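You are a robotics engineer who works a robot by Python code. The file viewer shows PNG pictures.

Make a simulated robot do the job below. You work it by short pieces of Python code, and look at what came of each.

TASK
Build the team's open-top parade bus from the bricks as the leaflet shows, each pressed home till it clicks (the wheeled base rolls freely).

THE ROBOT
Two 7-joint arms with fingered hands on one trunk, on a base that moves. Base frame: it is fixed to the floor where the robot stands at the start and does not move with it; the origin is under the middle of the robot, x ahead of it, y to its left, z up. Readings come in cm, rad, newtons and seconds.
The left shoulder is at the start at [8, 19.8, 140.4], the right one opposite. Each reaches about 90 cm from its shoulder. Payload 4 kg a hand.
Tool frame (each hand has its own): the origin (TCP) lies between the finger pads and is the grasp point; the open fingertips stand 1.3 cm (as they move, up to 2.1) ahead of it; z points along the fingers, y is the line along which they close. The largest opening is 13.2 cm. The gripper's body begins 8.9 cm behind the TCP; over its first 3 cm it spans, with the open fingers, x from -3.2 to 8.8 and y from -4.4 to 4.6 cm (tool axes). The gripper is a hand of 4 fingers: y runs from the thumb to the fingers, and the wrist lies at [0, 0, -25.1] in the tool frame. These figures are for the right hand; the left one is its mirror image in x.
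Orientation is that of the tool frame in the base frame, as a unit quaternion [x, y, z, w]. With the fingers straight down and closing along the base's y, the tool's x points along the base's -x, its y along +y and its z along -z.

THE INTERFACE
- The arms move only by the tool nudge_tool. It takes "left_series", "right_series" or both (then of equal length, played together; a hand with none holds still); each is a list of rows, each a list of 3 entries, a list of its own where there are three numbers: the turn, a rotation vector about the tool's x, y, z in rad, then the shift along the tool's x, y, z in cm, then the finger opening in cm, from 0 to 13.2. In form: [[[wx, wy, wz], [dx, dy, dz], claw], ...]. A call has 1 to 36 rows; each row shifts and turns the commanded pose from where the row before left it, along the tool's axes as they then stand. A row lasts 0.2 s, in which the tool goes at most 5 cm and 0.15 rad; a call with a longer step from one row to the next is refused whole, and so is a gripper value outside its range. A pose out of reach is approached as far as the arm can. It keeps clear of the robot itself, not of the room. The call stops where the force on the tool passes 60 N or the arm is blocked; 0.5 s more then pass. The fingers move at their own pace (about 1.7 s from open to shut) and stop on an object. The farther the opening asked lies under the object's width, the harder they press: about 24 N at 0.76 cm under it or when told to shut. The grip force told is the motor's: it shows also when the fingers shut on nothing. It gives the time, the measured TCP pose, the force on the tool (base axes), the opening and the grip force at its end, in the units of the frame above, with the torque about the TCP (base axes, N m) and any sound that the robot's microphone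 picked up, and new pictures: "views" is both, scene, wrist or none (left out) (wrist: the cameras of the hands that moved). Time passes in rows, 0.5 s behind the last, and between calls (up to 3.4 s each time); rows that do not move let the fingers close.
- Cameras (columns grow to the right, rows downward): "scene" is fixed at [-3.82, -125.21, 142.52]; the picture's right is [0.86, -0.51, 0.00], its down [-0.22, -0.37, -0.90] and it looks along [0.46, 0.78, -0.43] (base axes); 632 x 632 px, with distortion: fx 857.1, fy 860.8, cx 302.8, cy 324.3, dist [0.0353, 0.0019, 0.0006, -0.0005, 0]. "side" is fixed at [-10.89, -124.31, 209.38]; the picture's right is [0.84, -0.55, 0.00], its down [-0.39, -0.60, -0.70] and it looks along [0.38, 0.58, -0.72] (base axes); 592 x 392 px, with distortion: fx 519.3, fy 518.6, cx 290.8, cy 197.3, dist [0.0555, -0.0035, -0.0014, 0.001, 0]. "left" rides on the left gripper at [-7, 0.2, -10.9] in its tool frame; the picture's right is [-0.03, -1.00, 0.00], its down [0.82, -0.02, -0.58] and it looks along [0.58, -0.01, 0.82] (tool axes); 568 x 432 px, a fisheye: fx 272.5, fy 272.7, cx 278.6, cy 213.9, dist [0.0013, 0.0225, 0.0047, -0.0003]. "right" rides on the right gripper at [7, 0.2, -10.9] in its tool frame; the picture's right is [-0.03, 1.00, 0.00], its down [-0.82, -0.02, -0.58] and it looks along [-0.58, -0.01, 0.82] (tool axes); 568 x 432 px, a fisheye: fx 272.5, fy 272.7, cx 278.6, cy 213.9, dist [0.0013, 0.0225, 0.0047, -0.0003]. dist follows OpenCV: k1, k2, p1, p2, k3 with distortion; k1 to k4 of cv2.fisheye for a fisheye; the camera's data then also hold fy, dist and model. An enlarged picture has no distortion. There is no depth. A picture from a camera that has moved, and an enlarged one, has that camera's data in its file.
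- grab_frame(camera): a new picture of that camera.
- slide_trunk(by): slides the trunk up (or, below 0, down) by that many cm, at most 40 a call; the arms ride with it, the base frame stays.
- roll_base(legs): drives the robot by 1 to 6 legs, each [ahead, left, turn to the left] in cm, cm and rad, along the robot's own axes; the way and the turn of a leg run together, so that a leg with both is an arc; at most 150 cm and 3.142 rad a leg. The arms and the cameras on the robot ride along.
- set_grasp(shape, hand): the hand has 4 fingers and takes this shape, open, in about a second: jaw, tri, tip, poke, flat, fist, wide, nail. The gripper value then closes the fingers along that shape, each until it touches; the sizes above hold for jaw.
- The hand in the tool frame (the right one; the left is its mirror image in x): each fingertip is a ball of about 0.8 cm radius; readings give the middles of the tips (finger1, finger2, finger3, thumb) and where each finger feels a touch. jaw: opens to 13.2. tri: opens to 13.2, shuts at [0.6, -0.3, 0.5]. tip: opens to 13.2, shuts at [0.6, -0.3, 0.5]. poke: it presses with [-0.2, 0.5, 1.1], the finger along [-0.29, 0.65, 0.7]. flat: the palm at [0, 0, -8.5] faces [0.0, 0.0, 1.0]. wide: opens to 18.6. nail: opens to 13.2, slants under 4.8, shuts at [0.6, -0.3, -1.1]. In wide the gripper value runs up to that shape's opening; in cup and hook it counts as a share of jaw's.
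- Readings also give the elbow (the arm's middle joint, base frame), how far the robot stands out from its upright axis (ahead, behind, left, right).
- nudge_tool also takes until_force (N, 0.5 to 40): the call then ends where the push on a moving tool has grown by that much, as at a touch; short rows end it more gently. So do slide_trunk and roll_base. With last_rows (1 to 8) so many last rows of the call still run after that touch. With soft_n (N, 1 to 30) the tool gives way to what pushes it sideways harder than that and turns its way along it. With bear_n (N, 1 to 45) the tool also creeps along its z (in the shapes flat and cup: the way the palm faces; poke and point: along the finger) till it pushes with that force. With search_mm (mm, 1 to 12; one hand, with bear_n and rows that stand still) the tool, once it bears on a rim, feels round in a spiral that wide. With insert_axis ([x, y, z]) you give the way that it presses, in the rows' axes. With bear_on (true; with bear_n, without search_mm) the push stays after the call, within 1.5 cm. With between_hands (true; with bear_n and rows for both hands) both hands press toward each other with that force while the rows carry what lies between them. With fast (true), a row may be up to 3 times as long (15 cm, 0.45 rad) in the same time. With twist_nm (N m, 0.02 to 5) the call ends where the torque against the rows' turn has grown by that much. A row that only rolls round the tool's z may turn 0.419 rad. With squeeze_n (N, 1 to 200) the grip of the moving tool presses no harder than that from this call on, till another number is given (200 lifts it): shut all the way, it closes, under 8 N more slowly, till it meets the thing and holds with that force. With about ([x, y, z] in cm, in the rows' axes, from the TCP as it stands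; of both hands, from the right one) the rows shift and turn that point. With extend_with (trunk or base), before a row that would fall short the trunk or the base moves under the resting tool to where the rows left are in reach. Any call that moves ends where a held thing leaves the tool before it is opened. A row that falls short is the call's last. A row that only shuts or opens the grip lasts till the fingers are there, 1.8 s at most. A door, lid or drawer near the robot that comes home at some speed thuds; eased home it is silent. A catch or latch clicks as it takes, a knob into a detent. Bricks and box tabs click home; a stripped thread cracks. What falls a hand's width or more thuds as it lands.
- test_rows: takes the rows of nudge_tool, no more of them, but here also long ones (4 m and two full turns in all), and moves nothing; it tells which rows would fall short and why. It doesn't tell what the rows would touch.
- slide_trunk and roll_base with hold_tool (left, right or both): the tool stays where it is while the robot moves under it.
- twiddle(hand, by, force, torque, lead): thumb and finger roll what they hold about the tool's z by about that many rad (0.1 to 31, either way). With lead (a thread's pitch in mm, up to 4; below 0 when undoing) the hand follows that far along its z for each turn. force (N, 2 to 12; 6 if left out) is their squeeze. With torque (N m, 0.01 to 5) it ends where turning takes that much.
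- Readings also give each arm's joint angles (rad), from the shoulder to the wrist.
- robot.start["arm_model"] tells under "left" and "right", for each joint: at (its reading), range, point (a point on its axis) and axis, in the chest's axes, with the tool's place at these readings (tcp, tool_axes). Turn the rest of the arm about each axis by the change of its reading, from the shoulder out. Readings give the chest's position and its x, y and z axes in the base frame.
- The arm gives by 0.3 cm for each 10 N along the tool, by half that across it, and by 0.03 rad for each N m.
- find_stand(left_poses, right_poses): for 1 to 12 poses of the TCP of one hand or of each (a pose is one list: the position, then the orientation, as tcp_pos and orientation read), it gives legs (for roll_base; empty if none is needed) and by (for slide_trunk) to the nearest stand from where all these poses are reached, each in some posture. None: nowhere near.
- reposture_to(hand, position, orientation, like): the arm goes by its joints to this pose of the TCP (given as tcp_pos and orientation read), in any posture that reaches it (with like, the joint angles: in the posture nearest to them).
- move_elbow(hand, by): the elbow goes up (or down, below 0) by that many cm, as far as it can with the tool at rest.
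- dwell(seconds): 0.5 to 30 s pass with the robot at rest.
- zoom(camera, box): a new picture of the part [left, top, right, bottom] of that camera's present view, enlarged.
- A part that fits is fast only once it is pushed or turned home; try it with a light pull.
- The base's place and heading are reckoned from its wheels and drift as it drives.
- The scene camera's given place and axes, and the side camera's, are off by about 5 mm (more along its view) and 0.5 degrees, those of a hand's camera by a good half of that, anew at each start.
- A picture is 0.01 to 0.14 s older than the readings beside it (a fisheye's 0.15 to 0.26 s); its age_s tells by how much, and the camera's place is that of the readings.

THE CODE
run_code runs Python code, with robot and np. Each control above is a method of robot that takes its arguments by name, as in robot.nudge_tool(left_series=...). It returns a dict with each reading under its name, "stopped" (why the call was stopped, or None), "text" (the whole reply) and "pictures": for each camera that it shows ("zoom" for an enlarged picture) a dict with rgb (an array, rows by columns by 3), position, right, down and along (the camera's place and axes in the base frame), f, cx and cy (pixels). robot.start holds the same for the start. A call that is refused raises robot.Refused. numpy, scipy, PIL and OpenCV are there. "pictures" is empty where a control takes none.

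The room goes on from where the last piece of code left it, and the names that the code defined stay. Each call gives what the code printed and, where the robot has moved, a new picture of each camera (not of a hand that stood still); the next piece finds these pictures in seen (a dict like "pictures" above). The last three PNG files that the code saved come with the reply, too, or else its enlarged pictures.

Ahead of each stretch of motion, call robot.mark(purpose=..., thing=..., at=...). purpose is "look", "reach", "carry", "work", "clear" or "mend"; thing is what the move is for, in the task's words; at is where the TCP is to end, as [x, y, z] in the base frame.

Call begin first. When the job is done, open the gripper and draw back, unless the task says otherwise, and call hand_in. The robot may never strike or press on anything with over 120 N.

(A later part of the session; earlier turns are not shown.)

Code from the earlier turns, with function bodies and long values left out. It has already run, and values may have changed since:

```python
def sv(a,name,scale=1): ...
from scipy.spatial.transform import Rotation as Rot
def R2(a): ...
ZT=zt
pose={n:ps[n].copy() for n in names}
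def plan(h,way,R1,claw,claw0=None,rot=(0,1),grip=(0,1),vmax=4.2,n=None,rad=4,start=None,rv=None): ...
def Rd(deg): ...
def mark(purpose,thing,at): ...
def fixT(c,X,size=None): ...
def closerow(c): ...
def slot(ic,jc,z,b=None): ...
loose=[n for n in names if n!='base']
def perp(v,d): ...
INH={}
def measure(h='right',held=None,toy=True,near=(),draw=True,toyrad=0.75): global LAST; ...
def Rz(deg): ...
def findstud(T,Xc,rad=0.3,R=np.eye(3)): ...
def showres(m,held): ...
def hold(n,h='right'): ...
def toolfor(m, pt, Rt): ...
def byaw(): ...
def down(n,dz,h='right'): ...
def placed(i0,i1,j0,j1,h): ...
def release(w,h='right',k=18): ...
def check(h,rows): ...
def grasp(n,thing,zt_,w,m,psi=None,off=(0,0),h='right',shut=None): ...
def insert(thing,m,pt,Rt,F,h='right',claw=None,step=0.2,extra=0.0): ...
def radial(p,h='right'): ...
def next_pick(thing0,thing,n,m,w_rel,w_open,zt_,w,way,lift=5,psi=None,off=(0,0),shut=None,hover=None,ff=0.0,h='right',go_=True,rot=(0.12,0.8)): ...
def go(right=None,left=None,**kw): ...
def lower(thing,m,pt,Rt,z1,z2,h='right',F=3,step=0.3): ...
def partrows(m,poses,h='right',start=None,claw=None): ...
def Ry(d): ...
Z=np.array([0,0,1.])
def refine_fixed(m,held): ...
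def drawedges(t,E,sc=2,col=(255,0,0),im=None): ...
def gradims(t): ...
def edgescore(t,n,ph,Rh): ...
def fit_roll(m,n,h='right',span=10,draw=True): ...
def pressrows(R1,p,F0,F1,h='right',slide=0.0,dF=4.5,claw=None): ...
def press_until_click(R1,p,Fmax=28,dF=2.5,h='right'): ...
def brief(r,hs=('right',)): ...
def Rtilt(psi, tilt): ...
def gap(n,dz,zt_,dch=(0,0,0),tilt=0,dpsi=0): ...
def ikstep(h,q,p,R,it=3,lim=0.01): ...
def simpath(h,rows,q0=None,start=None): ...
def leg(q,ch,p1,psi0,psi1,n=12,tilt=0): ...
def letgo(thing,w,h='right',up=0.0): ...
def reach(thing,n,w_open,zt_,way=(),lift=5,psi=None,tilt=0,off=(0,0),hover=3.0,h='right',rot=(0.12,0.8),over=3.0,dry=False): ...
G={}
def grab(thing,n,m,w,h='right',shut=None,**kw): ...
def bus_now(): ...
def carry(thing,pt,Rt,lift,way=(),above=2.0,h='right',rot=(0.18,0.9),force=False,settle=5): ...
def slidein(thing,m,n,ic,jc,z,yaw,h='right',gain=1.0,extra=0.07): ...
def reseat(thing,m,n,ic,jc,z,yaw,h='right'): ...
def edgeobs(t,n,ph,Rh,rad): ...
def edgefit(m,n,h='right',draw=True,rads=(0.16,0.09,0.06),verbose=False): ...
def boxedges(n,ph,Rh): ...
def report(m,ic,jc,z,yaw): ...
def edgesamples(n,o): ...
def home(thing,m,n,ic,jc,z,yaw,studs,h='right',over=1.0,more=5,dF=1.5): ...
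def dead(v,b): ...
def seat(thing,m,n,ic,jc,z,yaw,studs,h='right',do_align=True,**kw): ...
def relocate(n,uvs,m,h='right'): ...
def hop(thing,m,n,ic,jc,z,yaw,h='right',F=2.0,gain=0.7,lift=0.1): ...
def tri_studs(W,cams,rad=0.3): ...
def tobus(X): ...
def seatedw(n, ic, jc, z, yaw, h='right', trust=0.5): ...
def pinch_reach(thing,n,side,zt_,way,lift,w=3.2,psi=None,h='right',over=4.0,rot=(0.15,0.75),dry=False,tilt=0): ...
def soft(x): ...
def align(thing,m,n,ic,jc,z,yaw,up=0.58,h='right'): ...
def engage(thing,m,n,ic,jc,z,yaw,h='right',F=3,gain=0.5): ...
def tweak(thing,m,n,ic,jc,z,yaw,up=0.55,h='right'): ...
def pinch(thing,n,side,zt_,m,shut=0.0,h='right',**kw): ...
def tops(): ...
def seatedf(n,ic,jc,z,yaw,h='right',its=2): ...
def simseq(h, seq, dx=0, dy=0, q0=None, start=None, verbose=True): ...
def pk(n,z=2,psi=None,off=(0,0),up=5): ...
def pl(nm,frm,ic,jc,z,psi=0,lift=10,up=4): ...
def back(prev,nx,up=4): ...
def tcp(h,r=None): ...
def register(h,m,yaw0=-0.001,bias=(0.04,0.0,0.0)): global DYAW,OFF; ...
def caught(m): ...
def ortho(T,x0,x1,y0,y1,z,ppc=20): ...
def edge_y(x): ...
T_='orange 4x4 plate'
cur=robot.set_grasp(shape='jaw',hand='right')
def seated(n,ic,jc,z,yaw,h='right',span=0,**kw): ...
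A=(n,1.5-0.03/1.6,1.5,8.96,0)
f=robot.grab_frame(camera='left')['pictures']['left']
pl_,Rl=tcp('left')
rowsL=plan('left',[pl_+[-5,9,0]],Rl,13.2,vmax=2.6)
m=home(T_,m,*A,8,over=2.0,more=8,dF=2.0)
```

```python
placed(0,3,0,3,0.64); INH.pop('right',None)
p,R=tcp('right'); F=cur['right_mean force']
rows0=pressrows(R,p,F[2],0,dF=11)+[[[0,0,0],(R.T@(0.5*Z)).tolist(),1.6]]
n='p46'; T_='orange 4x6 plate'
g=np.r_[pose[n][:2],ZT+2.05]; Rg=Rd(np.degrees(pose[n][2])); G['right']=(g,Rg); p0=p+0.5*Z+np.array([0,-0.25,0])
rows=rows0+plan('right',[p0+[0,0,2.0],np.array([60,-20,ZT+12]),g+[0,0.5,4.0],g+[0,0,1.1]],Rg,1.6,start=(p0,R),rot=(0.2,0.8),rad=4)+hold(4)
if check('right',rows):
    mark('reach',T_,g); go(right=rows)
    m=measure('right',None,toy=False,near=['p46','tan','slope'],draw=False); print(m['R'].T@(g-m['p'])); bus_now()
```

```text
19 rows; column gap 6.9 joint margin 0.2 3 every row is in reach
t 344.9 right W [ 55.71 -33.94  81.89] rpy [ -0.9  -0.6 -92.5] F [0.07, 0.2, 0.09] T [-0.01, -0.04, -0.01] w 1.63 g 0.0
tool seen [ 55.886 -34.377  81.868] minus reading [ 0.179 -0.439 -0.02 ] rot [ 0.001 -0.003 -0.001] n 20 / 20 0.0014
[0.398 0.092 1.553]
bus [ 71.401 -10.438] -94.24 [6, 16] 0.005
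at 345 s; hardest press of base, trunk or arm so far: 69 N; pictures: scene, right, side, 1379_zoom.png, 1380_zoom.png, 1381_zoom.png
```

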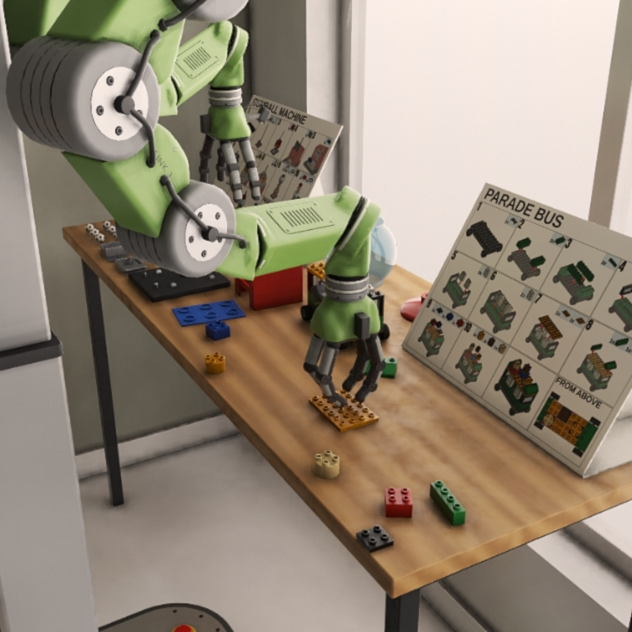

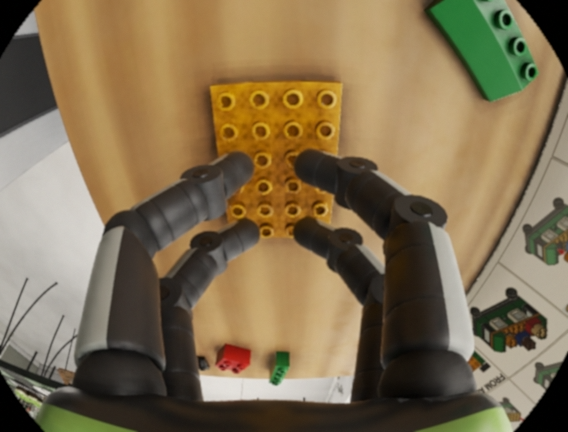

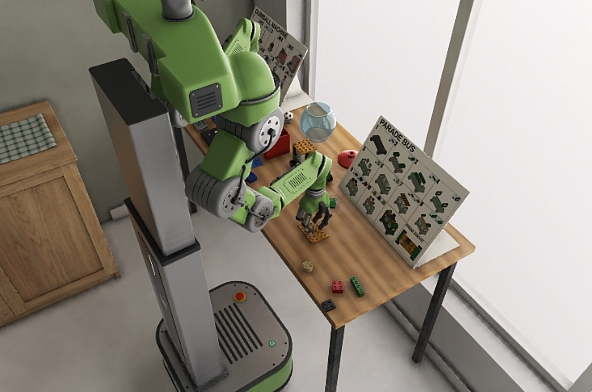

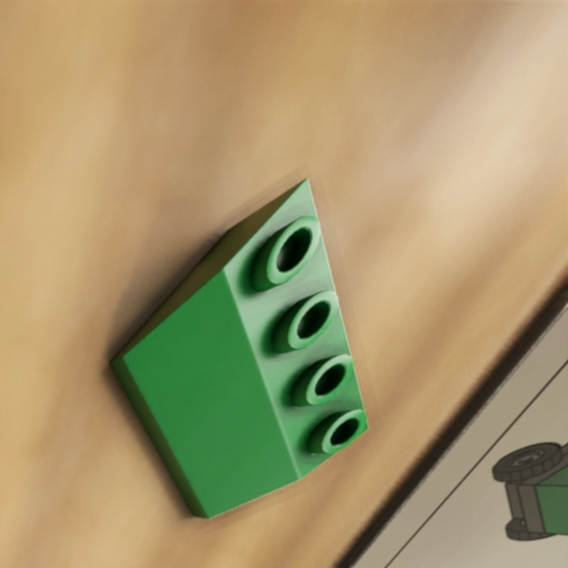

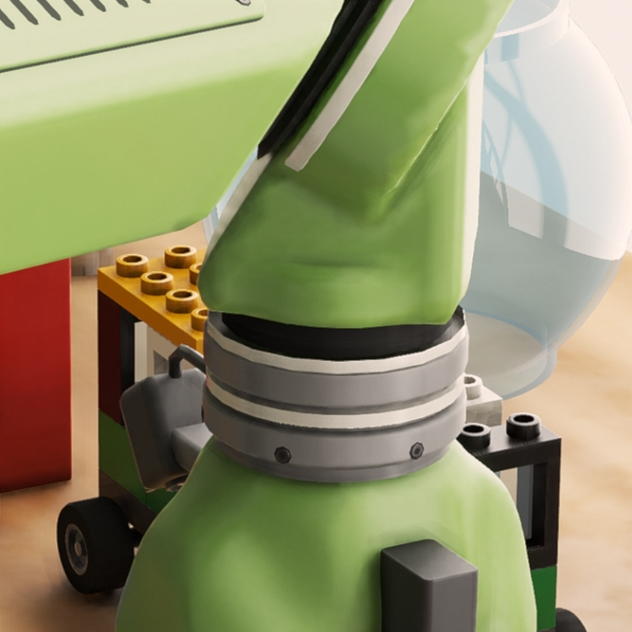

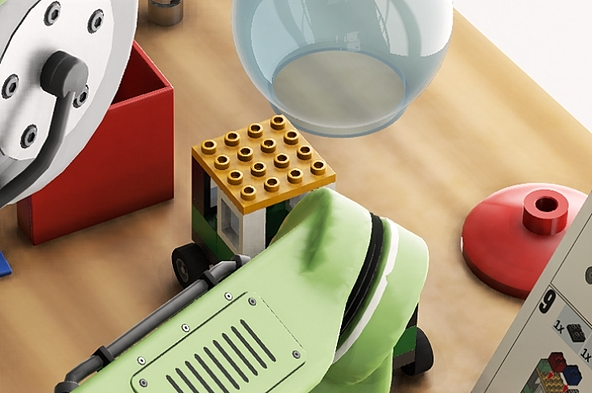

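```python
e=m['R'].T@(g-m['p']); rv=Rot.from_matrix(m['R'].T@Rg).as_rotvec()*0.8
mark('reach',T_,g)
go(right=[[(rv/2).tolist(),[0.4*e[0],0.3*e[1],0.45],1.6],[(rv/2).tolist(),[0.3*e[0],0.3*e[1],0.5],1.6],[[0,0,0],[0,0,e[2]-1.2],1.6],[[0,0,0],[0,0,0.25],1.6]]+hold(3),until_force=4); print(cur['right_fingertips'],cur.get('right_touch'))
INH['right']=(np.array([0,0,2.05]),m['R'].T@Rz(np.degrees(pose[n][2])))
m=measure('right',n,toy=False,near=['tan','slope','p46'],draw=False)
def edge_y(x): return -66.45-0.0265*(x-41.55)
pt=np.array([64.2,edge_y(64.2)+0.9,m['ph'][2]]); m['Rh']=Rz(np.degrees(pose[n][2]))
p1,R1=toolfor(m,pt,Rz(-91.5)); p1[2]=m['p'][2]
rows=plan('right',[np.array([64.8,-39,p1[2]]),np.array([64.8,-50,p1[2]]),p1],R1,1.6,start=(m['p'],m['R']),rot=(0,0.7),vmax=2.2,rad=4)+hold(3)
if abs(INH['right'][0][2]-2.05)<0.15 and np.abs(INH['right'][0][:2]).max()<0.3 and check('right',rows):
    mark('carry',T_,p1); go(right=rows,bear_n=4); print(cur['text'][:300] if cur['stopped'] else '')
    m=measure('right',n,toy=False,near=['g14','red','blk'],draw=False)
    c0=m['ph']; Ts=fixT('scene',c0,130); sv(Ts['rgb'],'a.png',1.3); print('margin',m['ph'][1]-edge_y(m['ph'][0]))
```

```text
t 346.5 right W [ 55.91 -33.92  80.48] rpy [ -0.3  -0.3 -92.5] F [0.21, 0.05, 0.45] T [-0.02, -0.01, 0.03] w 1.66 g 0.0
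[[1.77, 1.67, 0.47], [-1.81, 1.59, 0.52], [-1.8, -1.61, 0.52], [1.85, -1.57, 0.49]] None
tool seen [ 56.022 -34.059  80.38 ] minus reading [ 0.115 -0.141 -0.098] rot [-0.002 -0.004 -0.001] n 19 / 19 0.0045
held n [15] res [[0.002, 0.003, 0.002, 0.002, 0.01, 0.003, 0.004, 0.007, 0.006, 0.017, 0.003, 0.005, 0.007, 0.001, 0.002]]
held at [ 55.977 -33.995  78.266] rpy [ -0.03  -0.01 -92.69] in hand [ 0.078 -0.045  2.114]
23 rows; column gap 2.8 joint margin 0.36 2 every row is in reach
t 351.4 right W [ 64.12 -66.11  80.32] rpy [ -0.2   0.1 -91.6] F [0.19, 1.8, 4.04] T [-0.01, 0.01, 0.01] w 1.67 g 0.0

tool seen [ 64.187 -66.256  80.311] minus reading [ 0.062 -0.148 -0.007] rot [-0.002 -0.004 -0.002] n 6 / 6 0.001
held n [17] res [[0.001, 0.002, 0.002, 0.003, 0.015, 0.002, 0.01, 0.004, 0.008, 0.007, 0.001, 0.004, 0.004, 0.006, 0.008, 0.001, 0.002]]
held at [ 64.208 -65.975  78.289] rpy [  0.09   1.33 -91.08] in hand [0.282 0.012 2.022]
margin 1.0756708767624445
at 351 s; hardest press of base, trunk or arm so far: 69 N; pictures: scene, right, side, a.png
```

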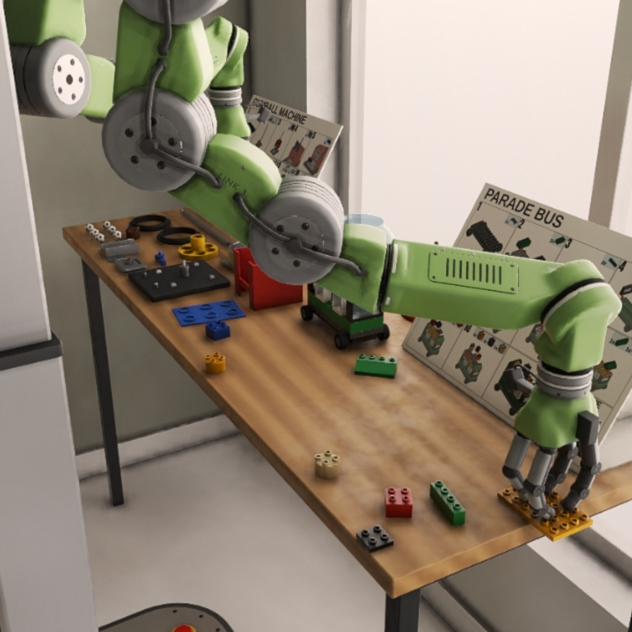

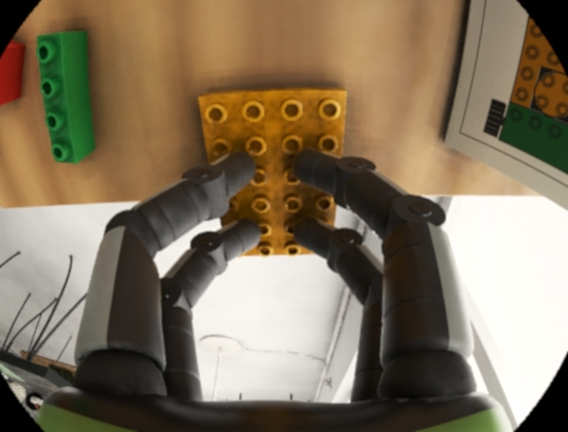

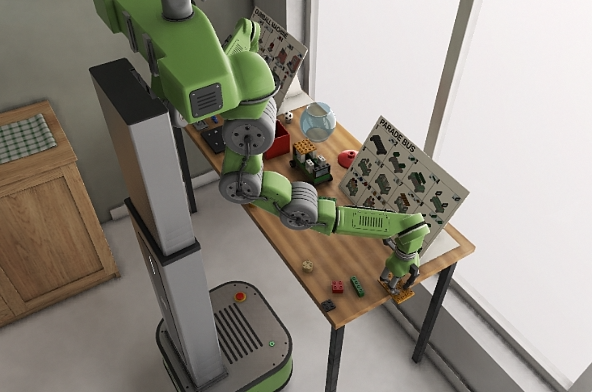

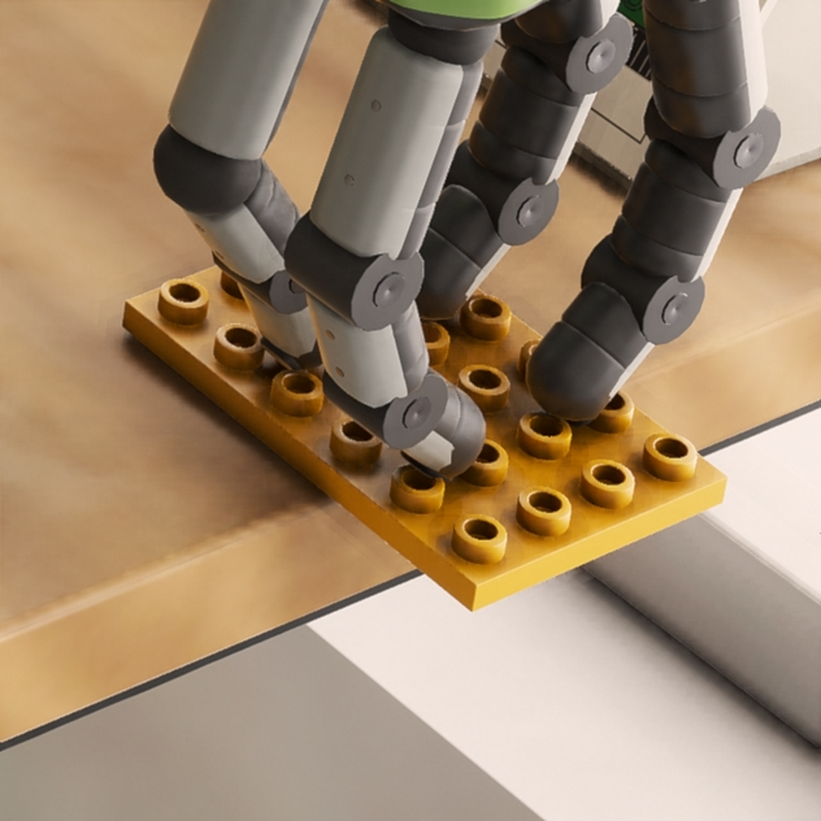

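```python
pose[n]=np.r_[m['ph'][:2]+[0,0.0],np.radians(-91.08)]; INH.pop('right',None)
Rg=Rd(-91.1); pin=np.r_[pose[n][:2]+R2(pose[n][2])@np.array([2.1,0]),ZT+0.64]; g=pin-Rg@np.array([1.8,0,0]); G['right']=(g,Rg)
p,R=m['p'],m['R']
rows=[[[0,0,0],(R.T@(0.2*Z+[0,0.08,0])).tolist(),1.6],[[0,0,0],(R.T@(0.4*Z)).tolist(),1.6],[[0,0,0],(R.T@(0.75*Z)).tolist(),1.6]]
rows+=plan('right',[g+[0,0,2.9],g+[0,0,0.3]],Rg,7.7,claw0=7.7,start=(p+1.15*Z,R),n=8,rad=1.2)+[[[0,0,0],[0,0,0],7.7]]*4
if check('right',rows):
    mark('reach',T_,g); go(right=rows,until_force=5); print(cur['right_fingertips'],cur.get('right_touch'))
    p,R=tcp('right'); INH['right']=(R.T@(np.r_[pose[n][:2],ZT]-p-[0.1,-0.3,0]),R.T@Rz(-91.1))
    m=measure('right',n,toy=False,near=['g14','red','p46'],draw=False); print('to go',m['R'].T@(g-m['p']),Rot.from_matrix(Rg.T@m['R']).as_rotvec(degrees=True))
    sv(fixT('scene',pin,130)['rgb'],'a.png',1.3)
```

```text
15 rows; column gap 7.9 joint margin 0.59 4 every row is in reach
t 356.3 right W [ 63.98 -69.44  79.27] rpy [ -0.1  -0.2 -91.1] F [-0.17, -0.18, -0.13] T [0.02, 0.02, 0.0] w 7.68 g 0.0
[[1.88, 4.65, 0.66], [-1.8, 4.57, 0.51], [-1.78, -4.56, 0.56], [1.81, -4.63, 0.53]] None
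tool seen [ 64.234 -69.733  79.316] minus reading [ 0.255 -0.295  0.048] rot [ 0.001 -0.003  0.002] n 27 / 27 0.0032
held n [24] res [[0.001, 0.002, 0.003, 0.001, 0.001, 0.001, 0.001, 0.002, 0.001, 0.001, 0.001, 0.001, 0.002, 0.002, 0.0, 0.003, 0.002, 0.002, 0.001, 0.001, 0.002, 0.002, 0.0, 0.001]]
held at [ 64.207 -65.976  78.261] rpy [ -0.02   0.03 -91.04] in hand [ 3.759 -0.09   1.043]
to go [-0.141 -0.098  0.416] [-0.087 -0.184 -0.162]
at 356 s; hardest press of base, trunk or arm so far: 69 N; pictures: scene, right, side, a.png
```

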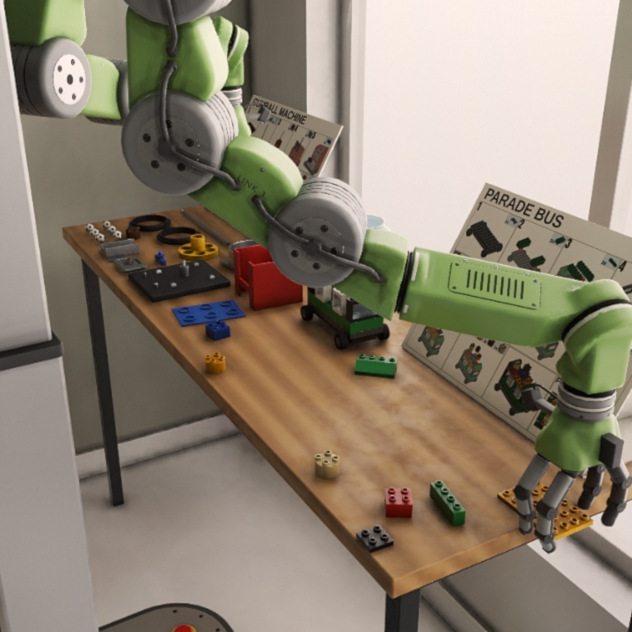

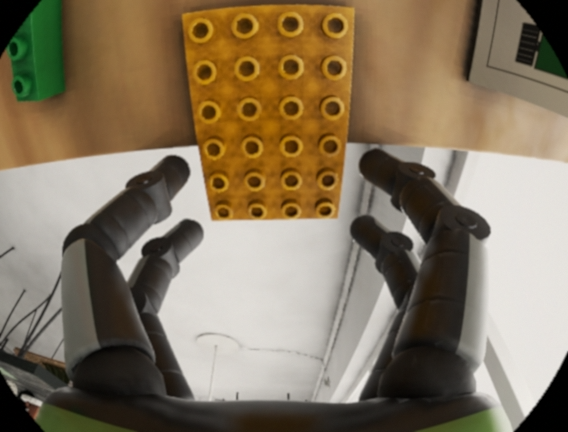

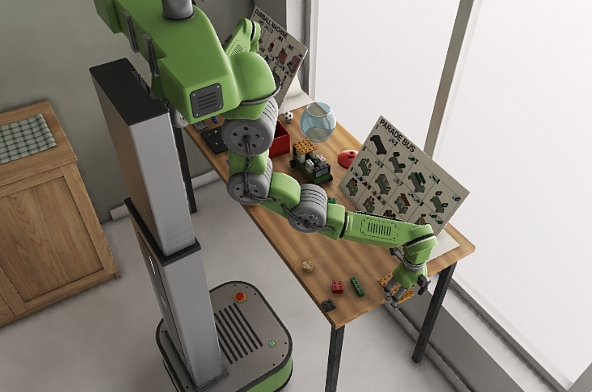

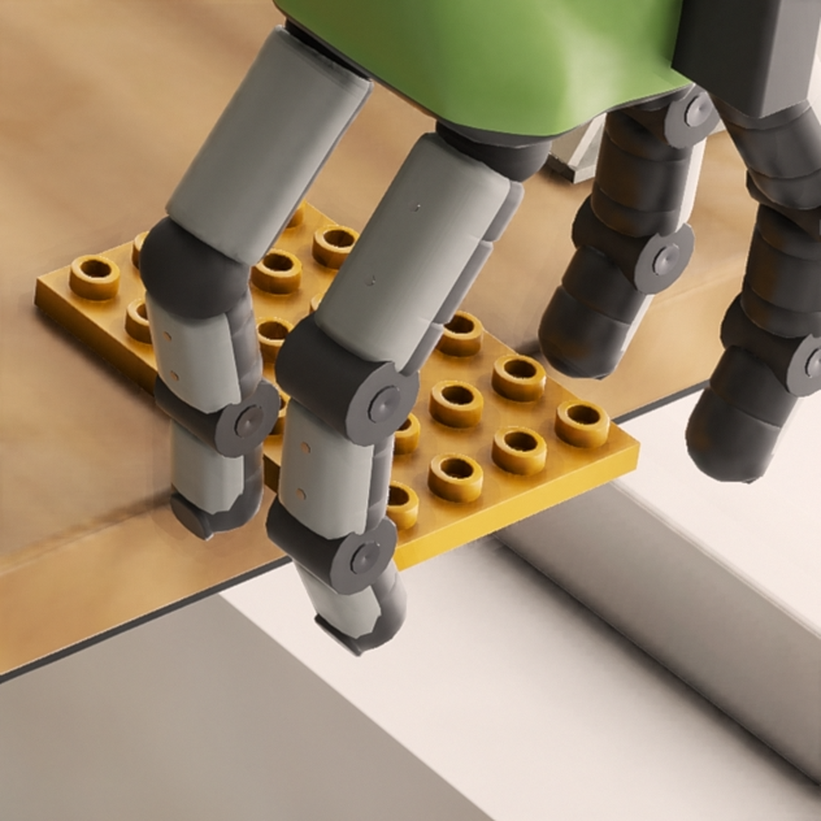

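```python
mark('reach',T_,g)
go(right=[[[0,0,0],[-0.07,-0.035,0.16],7.5],[[0,0,0],[-0.06,-0.035,0.16],7.3]]+[[[0,0,0],[0,0,0],7.3]]*4)
INH['right']=(INH['right'][0]-[-0.16,-0.09,0.4],INH['right'][1])
m=measure('right',n,toy=False,near=['g14','red','p46'],draw=False); ih=INH['right'][0]; print(cur['right_fingertips'])
if 0.5<ih[2]<0.76 and ih[0]>3.85:
    go(right=closerow(0.0)*5,squeeze_n=24); print(cur['right_fingertips'],cur.get('right_touch')); loose.remove(n)
    m=measure('right',n,toy=False,near=['g14','red','p46'],draw=False)
sv(fixT('scene',pin,130)['rgb'],'a.png',1.3)
```

```text
t 357.6 right W [ 63.95 -69.59  79.11] rpy [ -0.2  -0.2 -91.1] F [0.0, 0.07, -0.11] T [0.0, 0.01, 0.03] w 7.31 g 0.0
tool seen [ 64.129 -69.817  79.025] minus reading [ 0.18  -0.229 -0.083] rot [ 0.    -0.004  0.002] n 26 / 26 0.0023
held n [24] res [[0.003, 0.002, 0.002, 0.001, 0.001, 0.002, 0.002, 0.002, 0.0, 0.001, 0.001, 0.002, 0.001, 0.001, 0.002, 0.004, 0.003, 0.001, 0.002, 0.002, 0.0, 0.002, 0.001, 0.001]]
held at [ 64.208 -65.974  78.26 ] rpy [ -0.02   0.07 -91.05] in hand [3.846 0.014 0.755]
[[1.73, 4.26, 0.54], [-1.81, 4.31, 0.45], [-1.7, -4.41, 0.5], [1.84, -4.4, 0.52]]
at 358 s; hardest press of base, trunk or arm so far: 69 N; pictures: scene, right, side, a.png
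```

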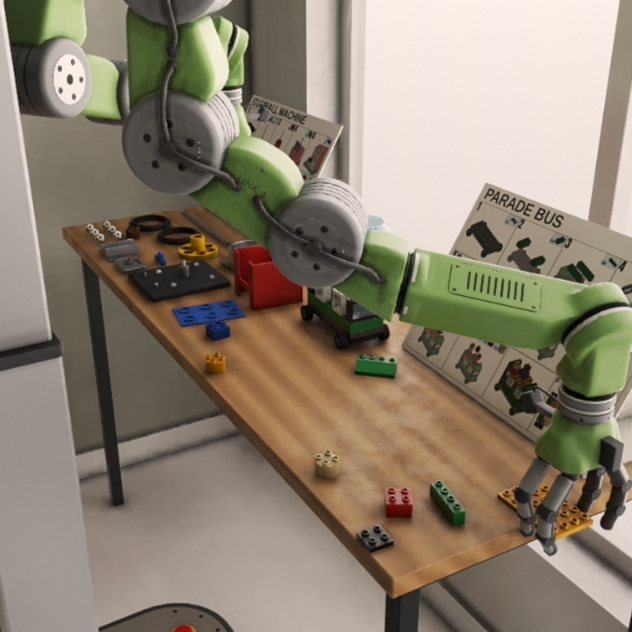

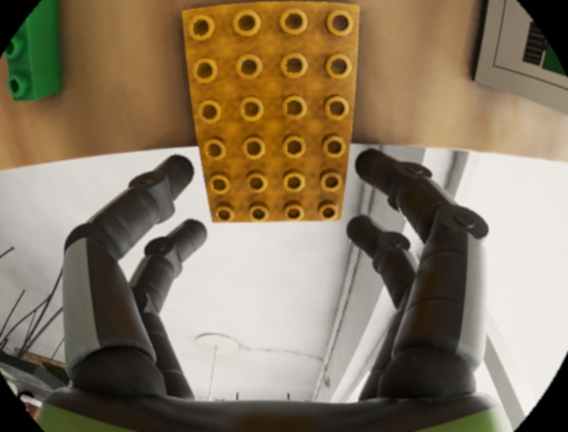

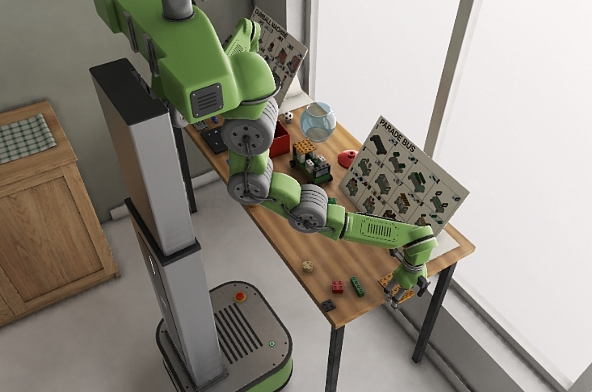

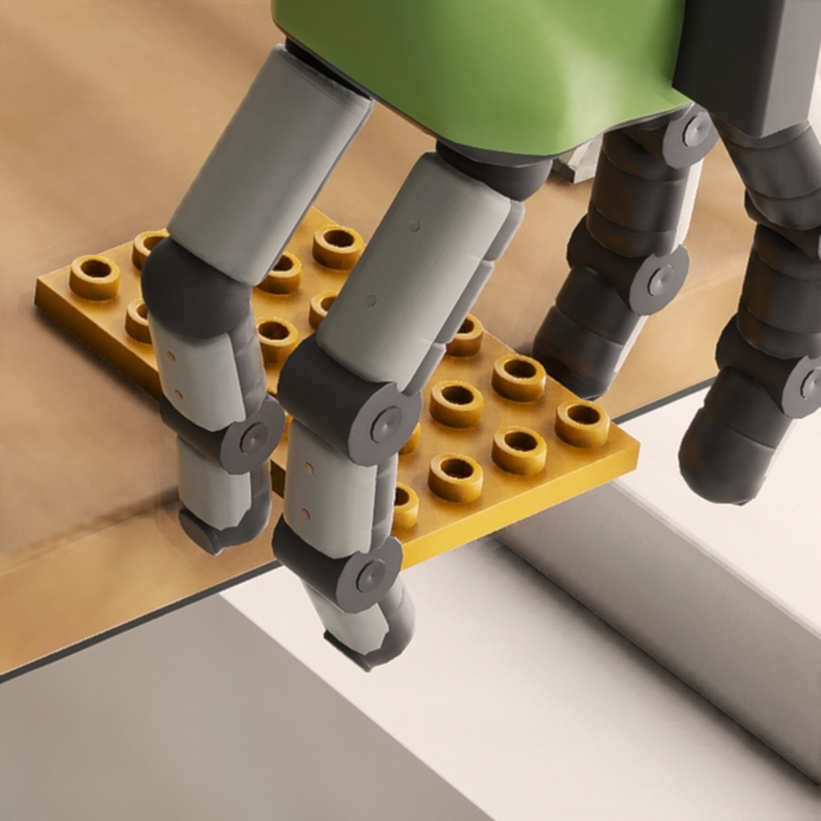

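```python
go(right=[[[0,0,0],[-0.07,0,0.09],7.2],[[0,0,0],[0,0,0],7.2]]+closerow(0.0)*5,squeeze_n=24); print(cur['right_fingertips'],cur.get('right_touch')); loose.remove(n)
m=measure('right',n,toy=False,near=['g14','red','p46'],draw=False)
sv(fixT('scene',pin,130)['rgb'],'a.png',1.3)
```

```text
t 359.9 right W [ 63.89 -69.72  79.04] rpy [ -0.2  -0.2 -91.1] F [-0.02, -0.12, 0.14] T [-0.03, 0.02, -0.01] w 4.74 g 0.1
[[1.81, 3.91, 0.49], [-1.75, 1.76, 0.6], [-1.83, -1.68, 0.64], [1.79, -3.86, 0.5]] None
tool seen [ 64.12  -69.934  78.916] minus reading [ 0.231 -0.216 -0.122] rot [-0.002  0.001 -0.001] n 26 / 26 0.0053
held n [24] res [[0.002, 0.001, 0.002, 0.001, 0.001, 0.002, 0.002, 0.003, 0.001, 0.001, 0.001, 0.0, 0.001, 0.001, 0.002, 0.002, 0.001, 0.001, 0.002, 0.001, 0.003, 0.002, 0.002, 0.002]]
held at [ 64.212 -65.977  78.253] rpy [  0.46  -0.03 -91.01] in hand [3.961 0.019 0.645]
at 360 s; hardest press of base, trunk or arm so far: 69 N; pictures: scene, right, side, a.png
```

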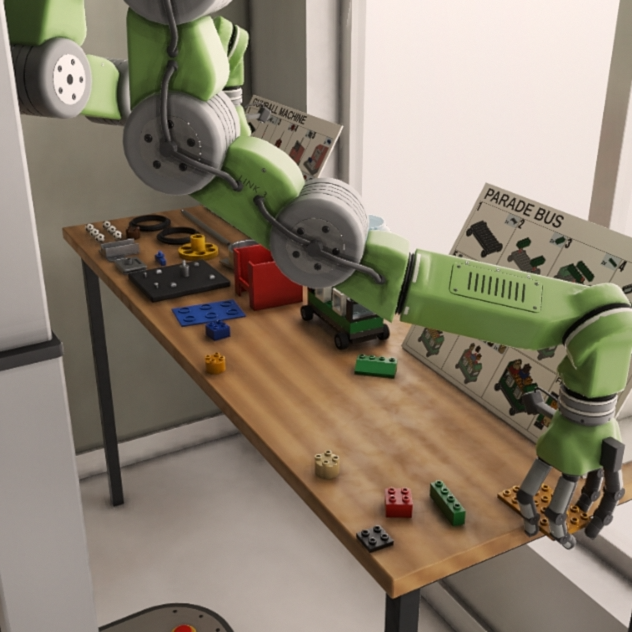

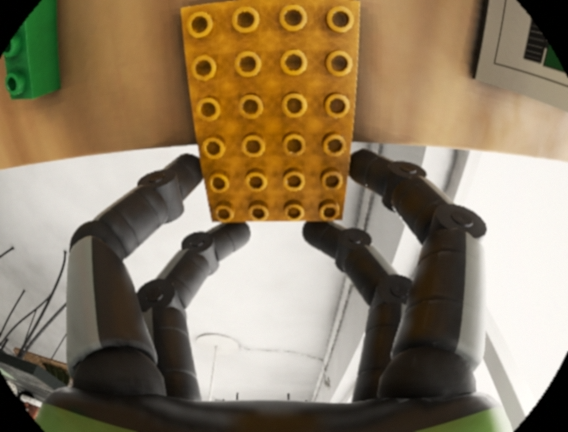

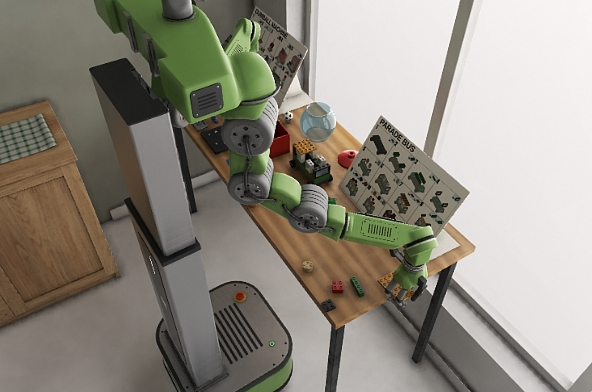

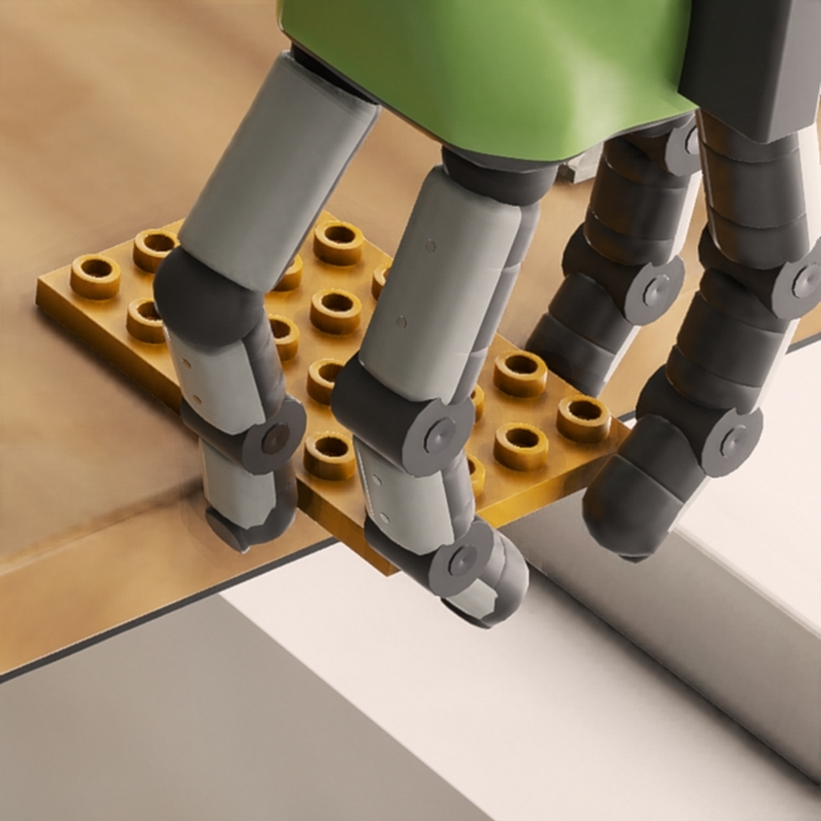

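```python
go(right=closerow(0.0)*5); print(cur['right_fingertips'],cur.get('right_touch'))
m=measure('right',n,toy=False,near=['g14','red','p46'],draw=False)
sv(fixT('scene',pin,130)['rgb'],'a.png',1.3)
```

```text
t 361.1 right W [ 63.88 -69.72  79.04] rpy [ -0.2  -0.2 -91.1] F [0.07, -0.02, -0.13] T [0.0, 0.02, -0.01] w 3.69 g 24.1
[[1.9, 3.76, 0.51], [-1.73, 0.47, 0.39], [-1.79, -0.57, 0.35], [1.86, -3.5, 0.52]] [[1.77, 3.26, 0.51], None, None, [1.82, -3.12, 0.51]]
tool seen [ 64.056 -69.937  78.889] minus reading [ 0.176 -0.218 -0.149] rot [ 0.004 -0.007 -0.002] n 26 / 26 0.0035
held n [24] res [[0.001, 0.003, 0.002, 0.001, 0.002, 0.001, 0.001, 0.001, 0.001, 0.0, 0.002, 0.001, 0.002, 0.001, 0.001, 0.002, 0.001, 0.0, 0.001, 0.001, 0.005, 0.002, 0.001, 0.005]]
held at [ 64.211 -65.978  78.253] rpy [  0.27  -0.09 -91.02] in hand [3.96  0.072 0.642]
at 361 s; hardest press of base, trunk or arm so far: 69 N; pictures: scene, right, side, a.png
```

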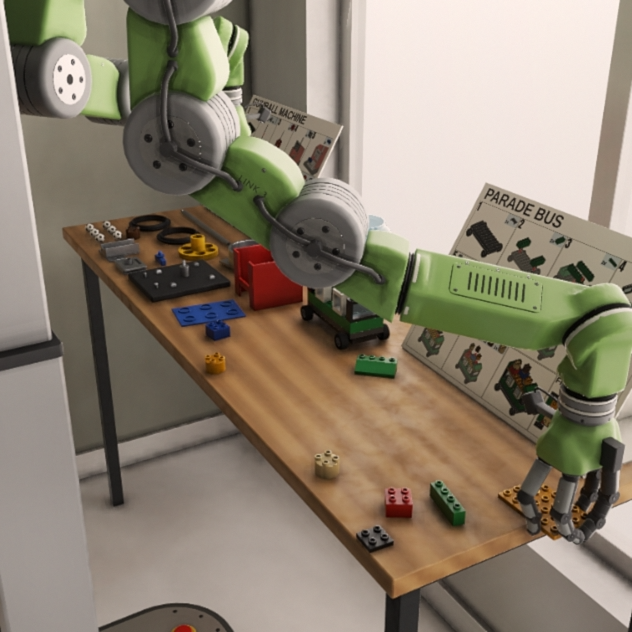

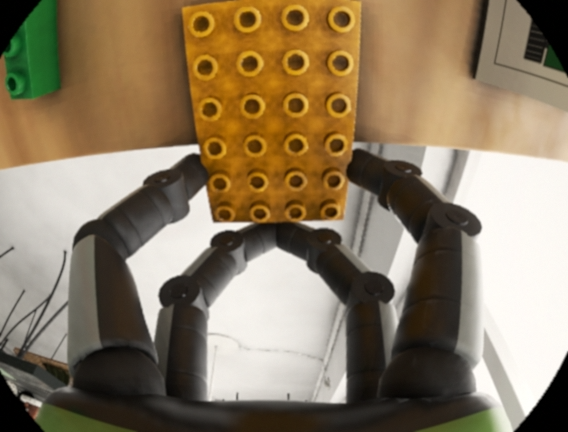

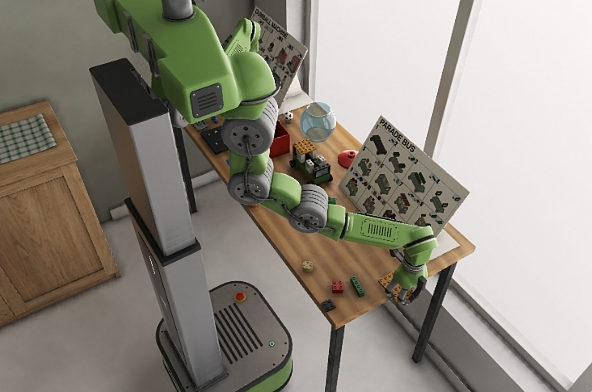

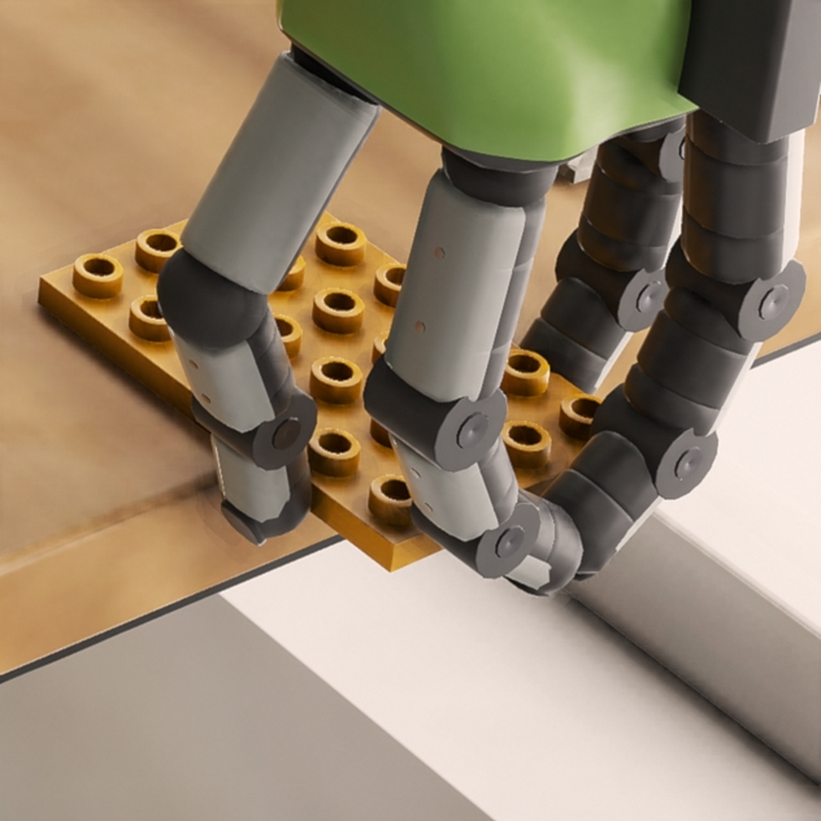

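```python
p,R=m['p'],m['R']
rows=plan('right',[p+[0,0,1.8],p+[0.5,7,3.0]],R,0.0,start=(p,R),n=11,rad=1.0)+hold(4)
if check('right',rows):
    mark('carry',T_,p+[0.5,7,3.0]); go(right=rows); print(cur['right_fingertips'],cur.get('right_touch'))
    m=measure('right',n,toy=False,near=['g14','red','blk'],draw=False)
    sv(fixT('scene',m['ph'],130)['rgb'],'a.png',1.3)
```

```text
15 rows; column gap 6.8 joint margin 0.59 4 every row is in reach
t 364.2 right W [ 64.38 -62.61  81.78] rpy [ -0.1  -0.2 -91.1] F [0.0, 0.05, -0.17] T [-0.02, -0.03, 0.0] w 3.69 g 23.6
[[1.9, 3.76, 0.51], [-1.73, 0.47, 0.39], [-1.79, -0.57, 0.35], [1.86, -3.5, 0.52]] [[1.87, 3.34, 0.56], None, None, [1.83, -3.1, 0.56]]
tool seen [ 64.512 -62.874  81.806] minus reading [ 0.131 -0.266  0.028] rot [ 0.001 -0.003 -0.001] n 10 / 10 0.0012
held n [24] res [[0.001, 0.001, 0.001, 0.001, 0.001, 0.001, 0.001, 0.001, 0.001, 0.0, 0.001, 0.002, 0.002, 0.001, 0.001, 0.002, 0.002, 0.002, 0.001, 0.002, 0.004, 0.001, 0.001, 0.003]]
held at [ 64.672 -58.922  81.121] rpy [  0.08  -1.36 -90.98] in hand [3.957 0.081 0.671]
at 364 s; hardest press of base, trunk or arm so far: 69 N; pictures: scene, right, side, a.png
```

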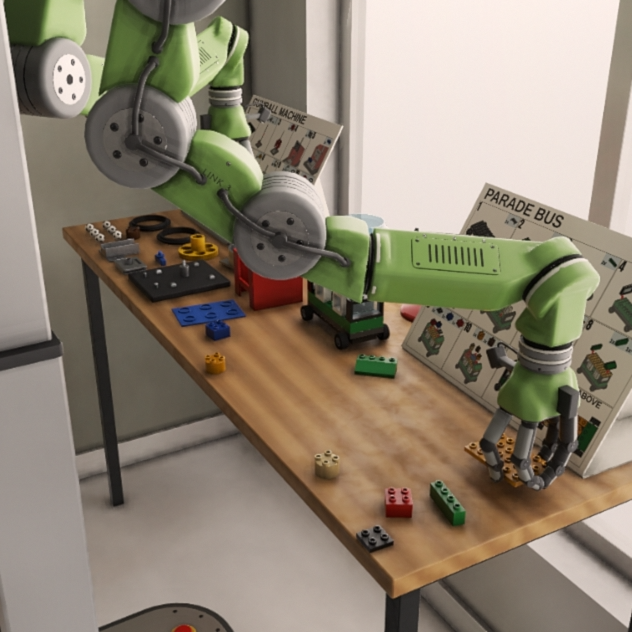

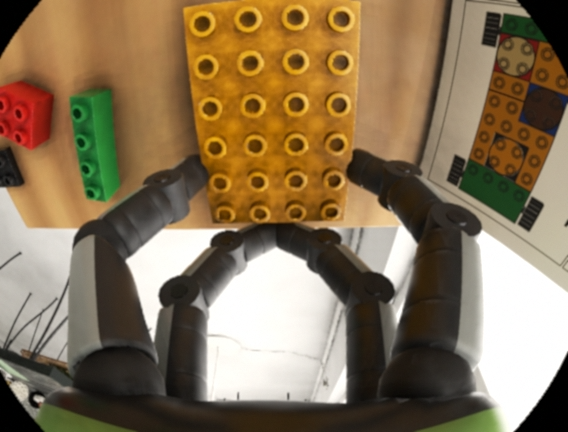

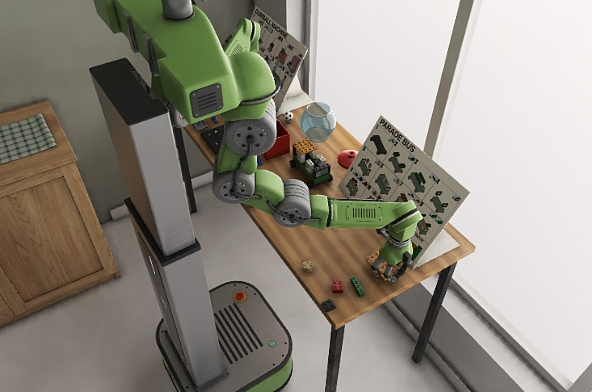

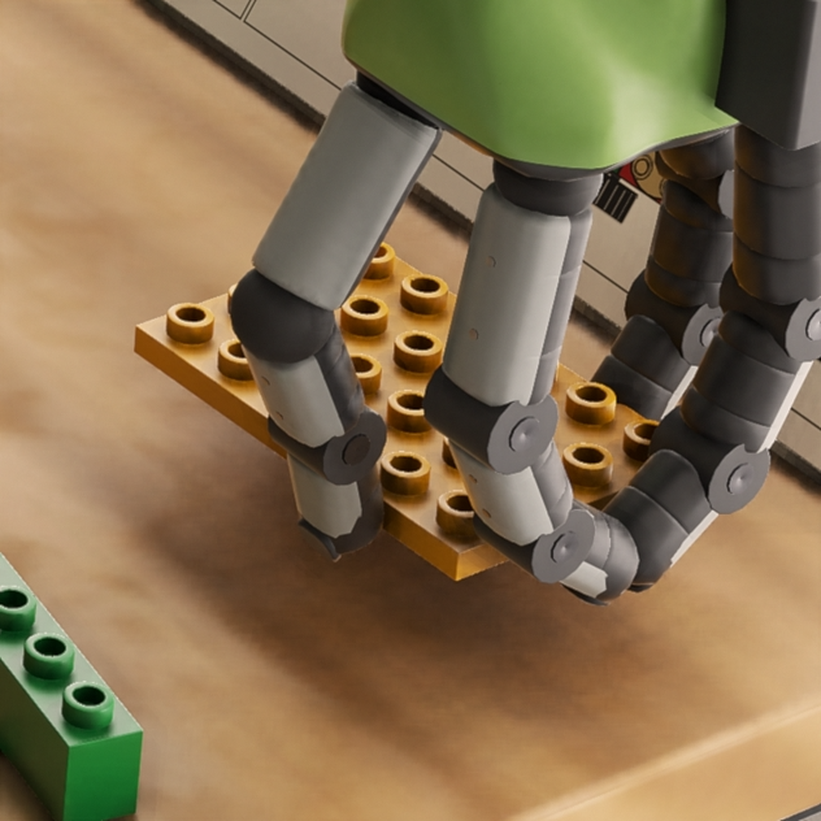

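```python
bus_now()
A=(n,6.5,1.5,8.96,0)
if carry(T_,slot(6.5+0.25/1.6,1.5,8.96+1.4),Rz(byaw())@Rot.from_euler('y',0.9,degrees=True).as_matrix(),4.2,way=[np.array([68.5,-48,ZT+9]),np.array([70.5,-32,ZT+14])],above=2.8,rot=(0.2,0.7),settle=8):
    print(cur['right_fingertips'],cur.get('right_touch'))
    m=seated(*A)
```

```text
bus [ 71.394 -10.439] -94.27 [4, 28] 0.007
23 rows; column gap 3.4 joint margin 0.3 3 every row is in reach
t 369.5 right W [ 70.96 -18.11  89.28] rpy [ -0.1   2.1 -94.4] F [-0.07, 0.19, -0.41] T [-0.03, 0.0, -0.03] w 3.64 g 24.1
[[1.9, 3.76, 0.51], [-1.73, 0.47, 0.39], [-1.79, -0.57, 0.35], [1.86, -3.5, 0.52]] [[1.76, 3.28, 0.5], None, None, [1.79, -3.03, 0.51]]
bus [ 71.413 -10.447] -94.26 moved [ 0.018 -0.008] [14, 1] 0.006
tool seen [ 70.99  -18.185  89.124] minus reading [ 0.031 -0.075 -0.154] rot [-0.002 -0.001 -0.001] n 8 / 8 0.0016
held n [24, 1, 6] res [[0.003, 0.003, 0.004, 0.004, 0.002, 0.004, 0.002, 0.002, 0.001, 0.002, 0.001, 0.003, 0.001, 0.001, 0.002, 0.003, 0.002, 0.001, 0.004, 0.004, 0.004, 0.001, 0.003, 0.002], [0.077], [0.035, 0.042, 0.045, 0.046, 0.049, 0.041]]
held at [ 71.399 -14.229  88.563] rpy [ -0.12  -0.01 -94.29] in hand [3.953 0.103 0.699]
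latest shift [-0.001 -0.047  0.088] [7, 10]
ERROR from seat (along, across, up) [0.62  0.269 1.431] roll pitch yaw [-0.12 -0.01 -0.03]
at 370 s; hardest press of base, trunk or arm so far: 69 N; pictures: scene, right, side, m.png
```

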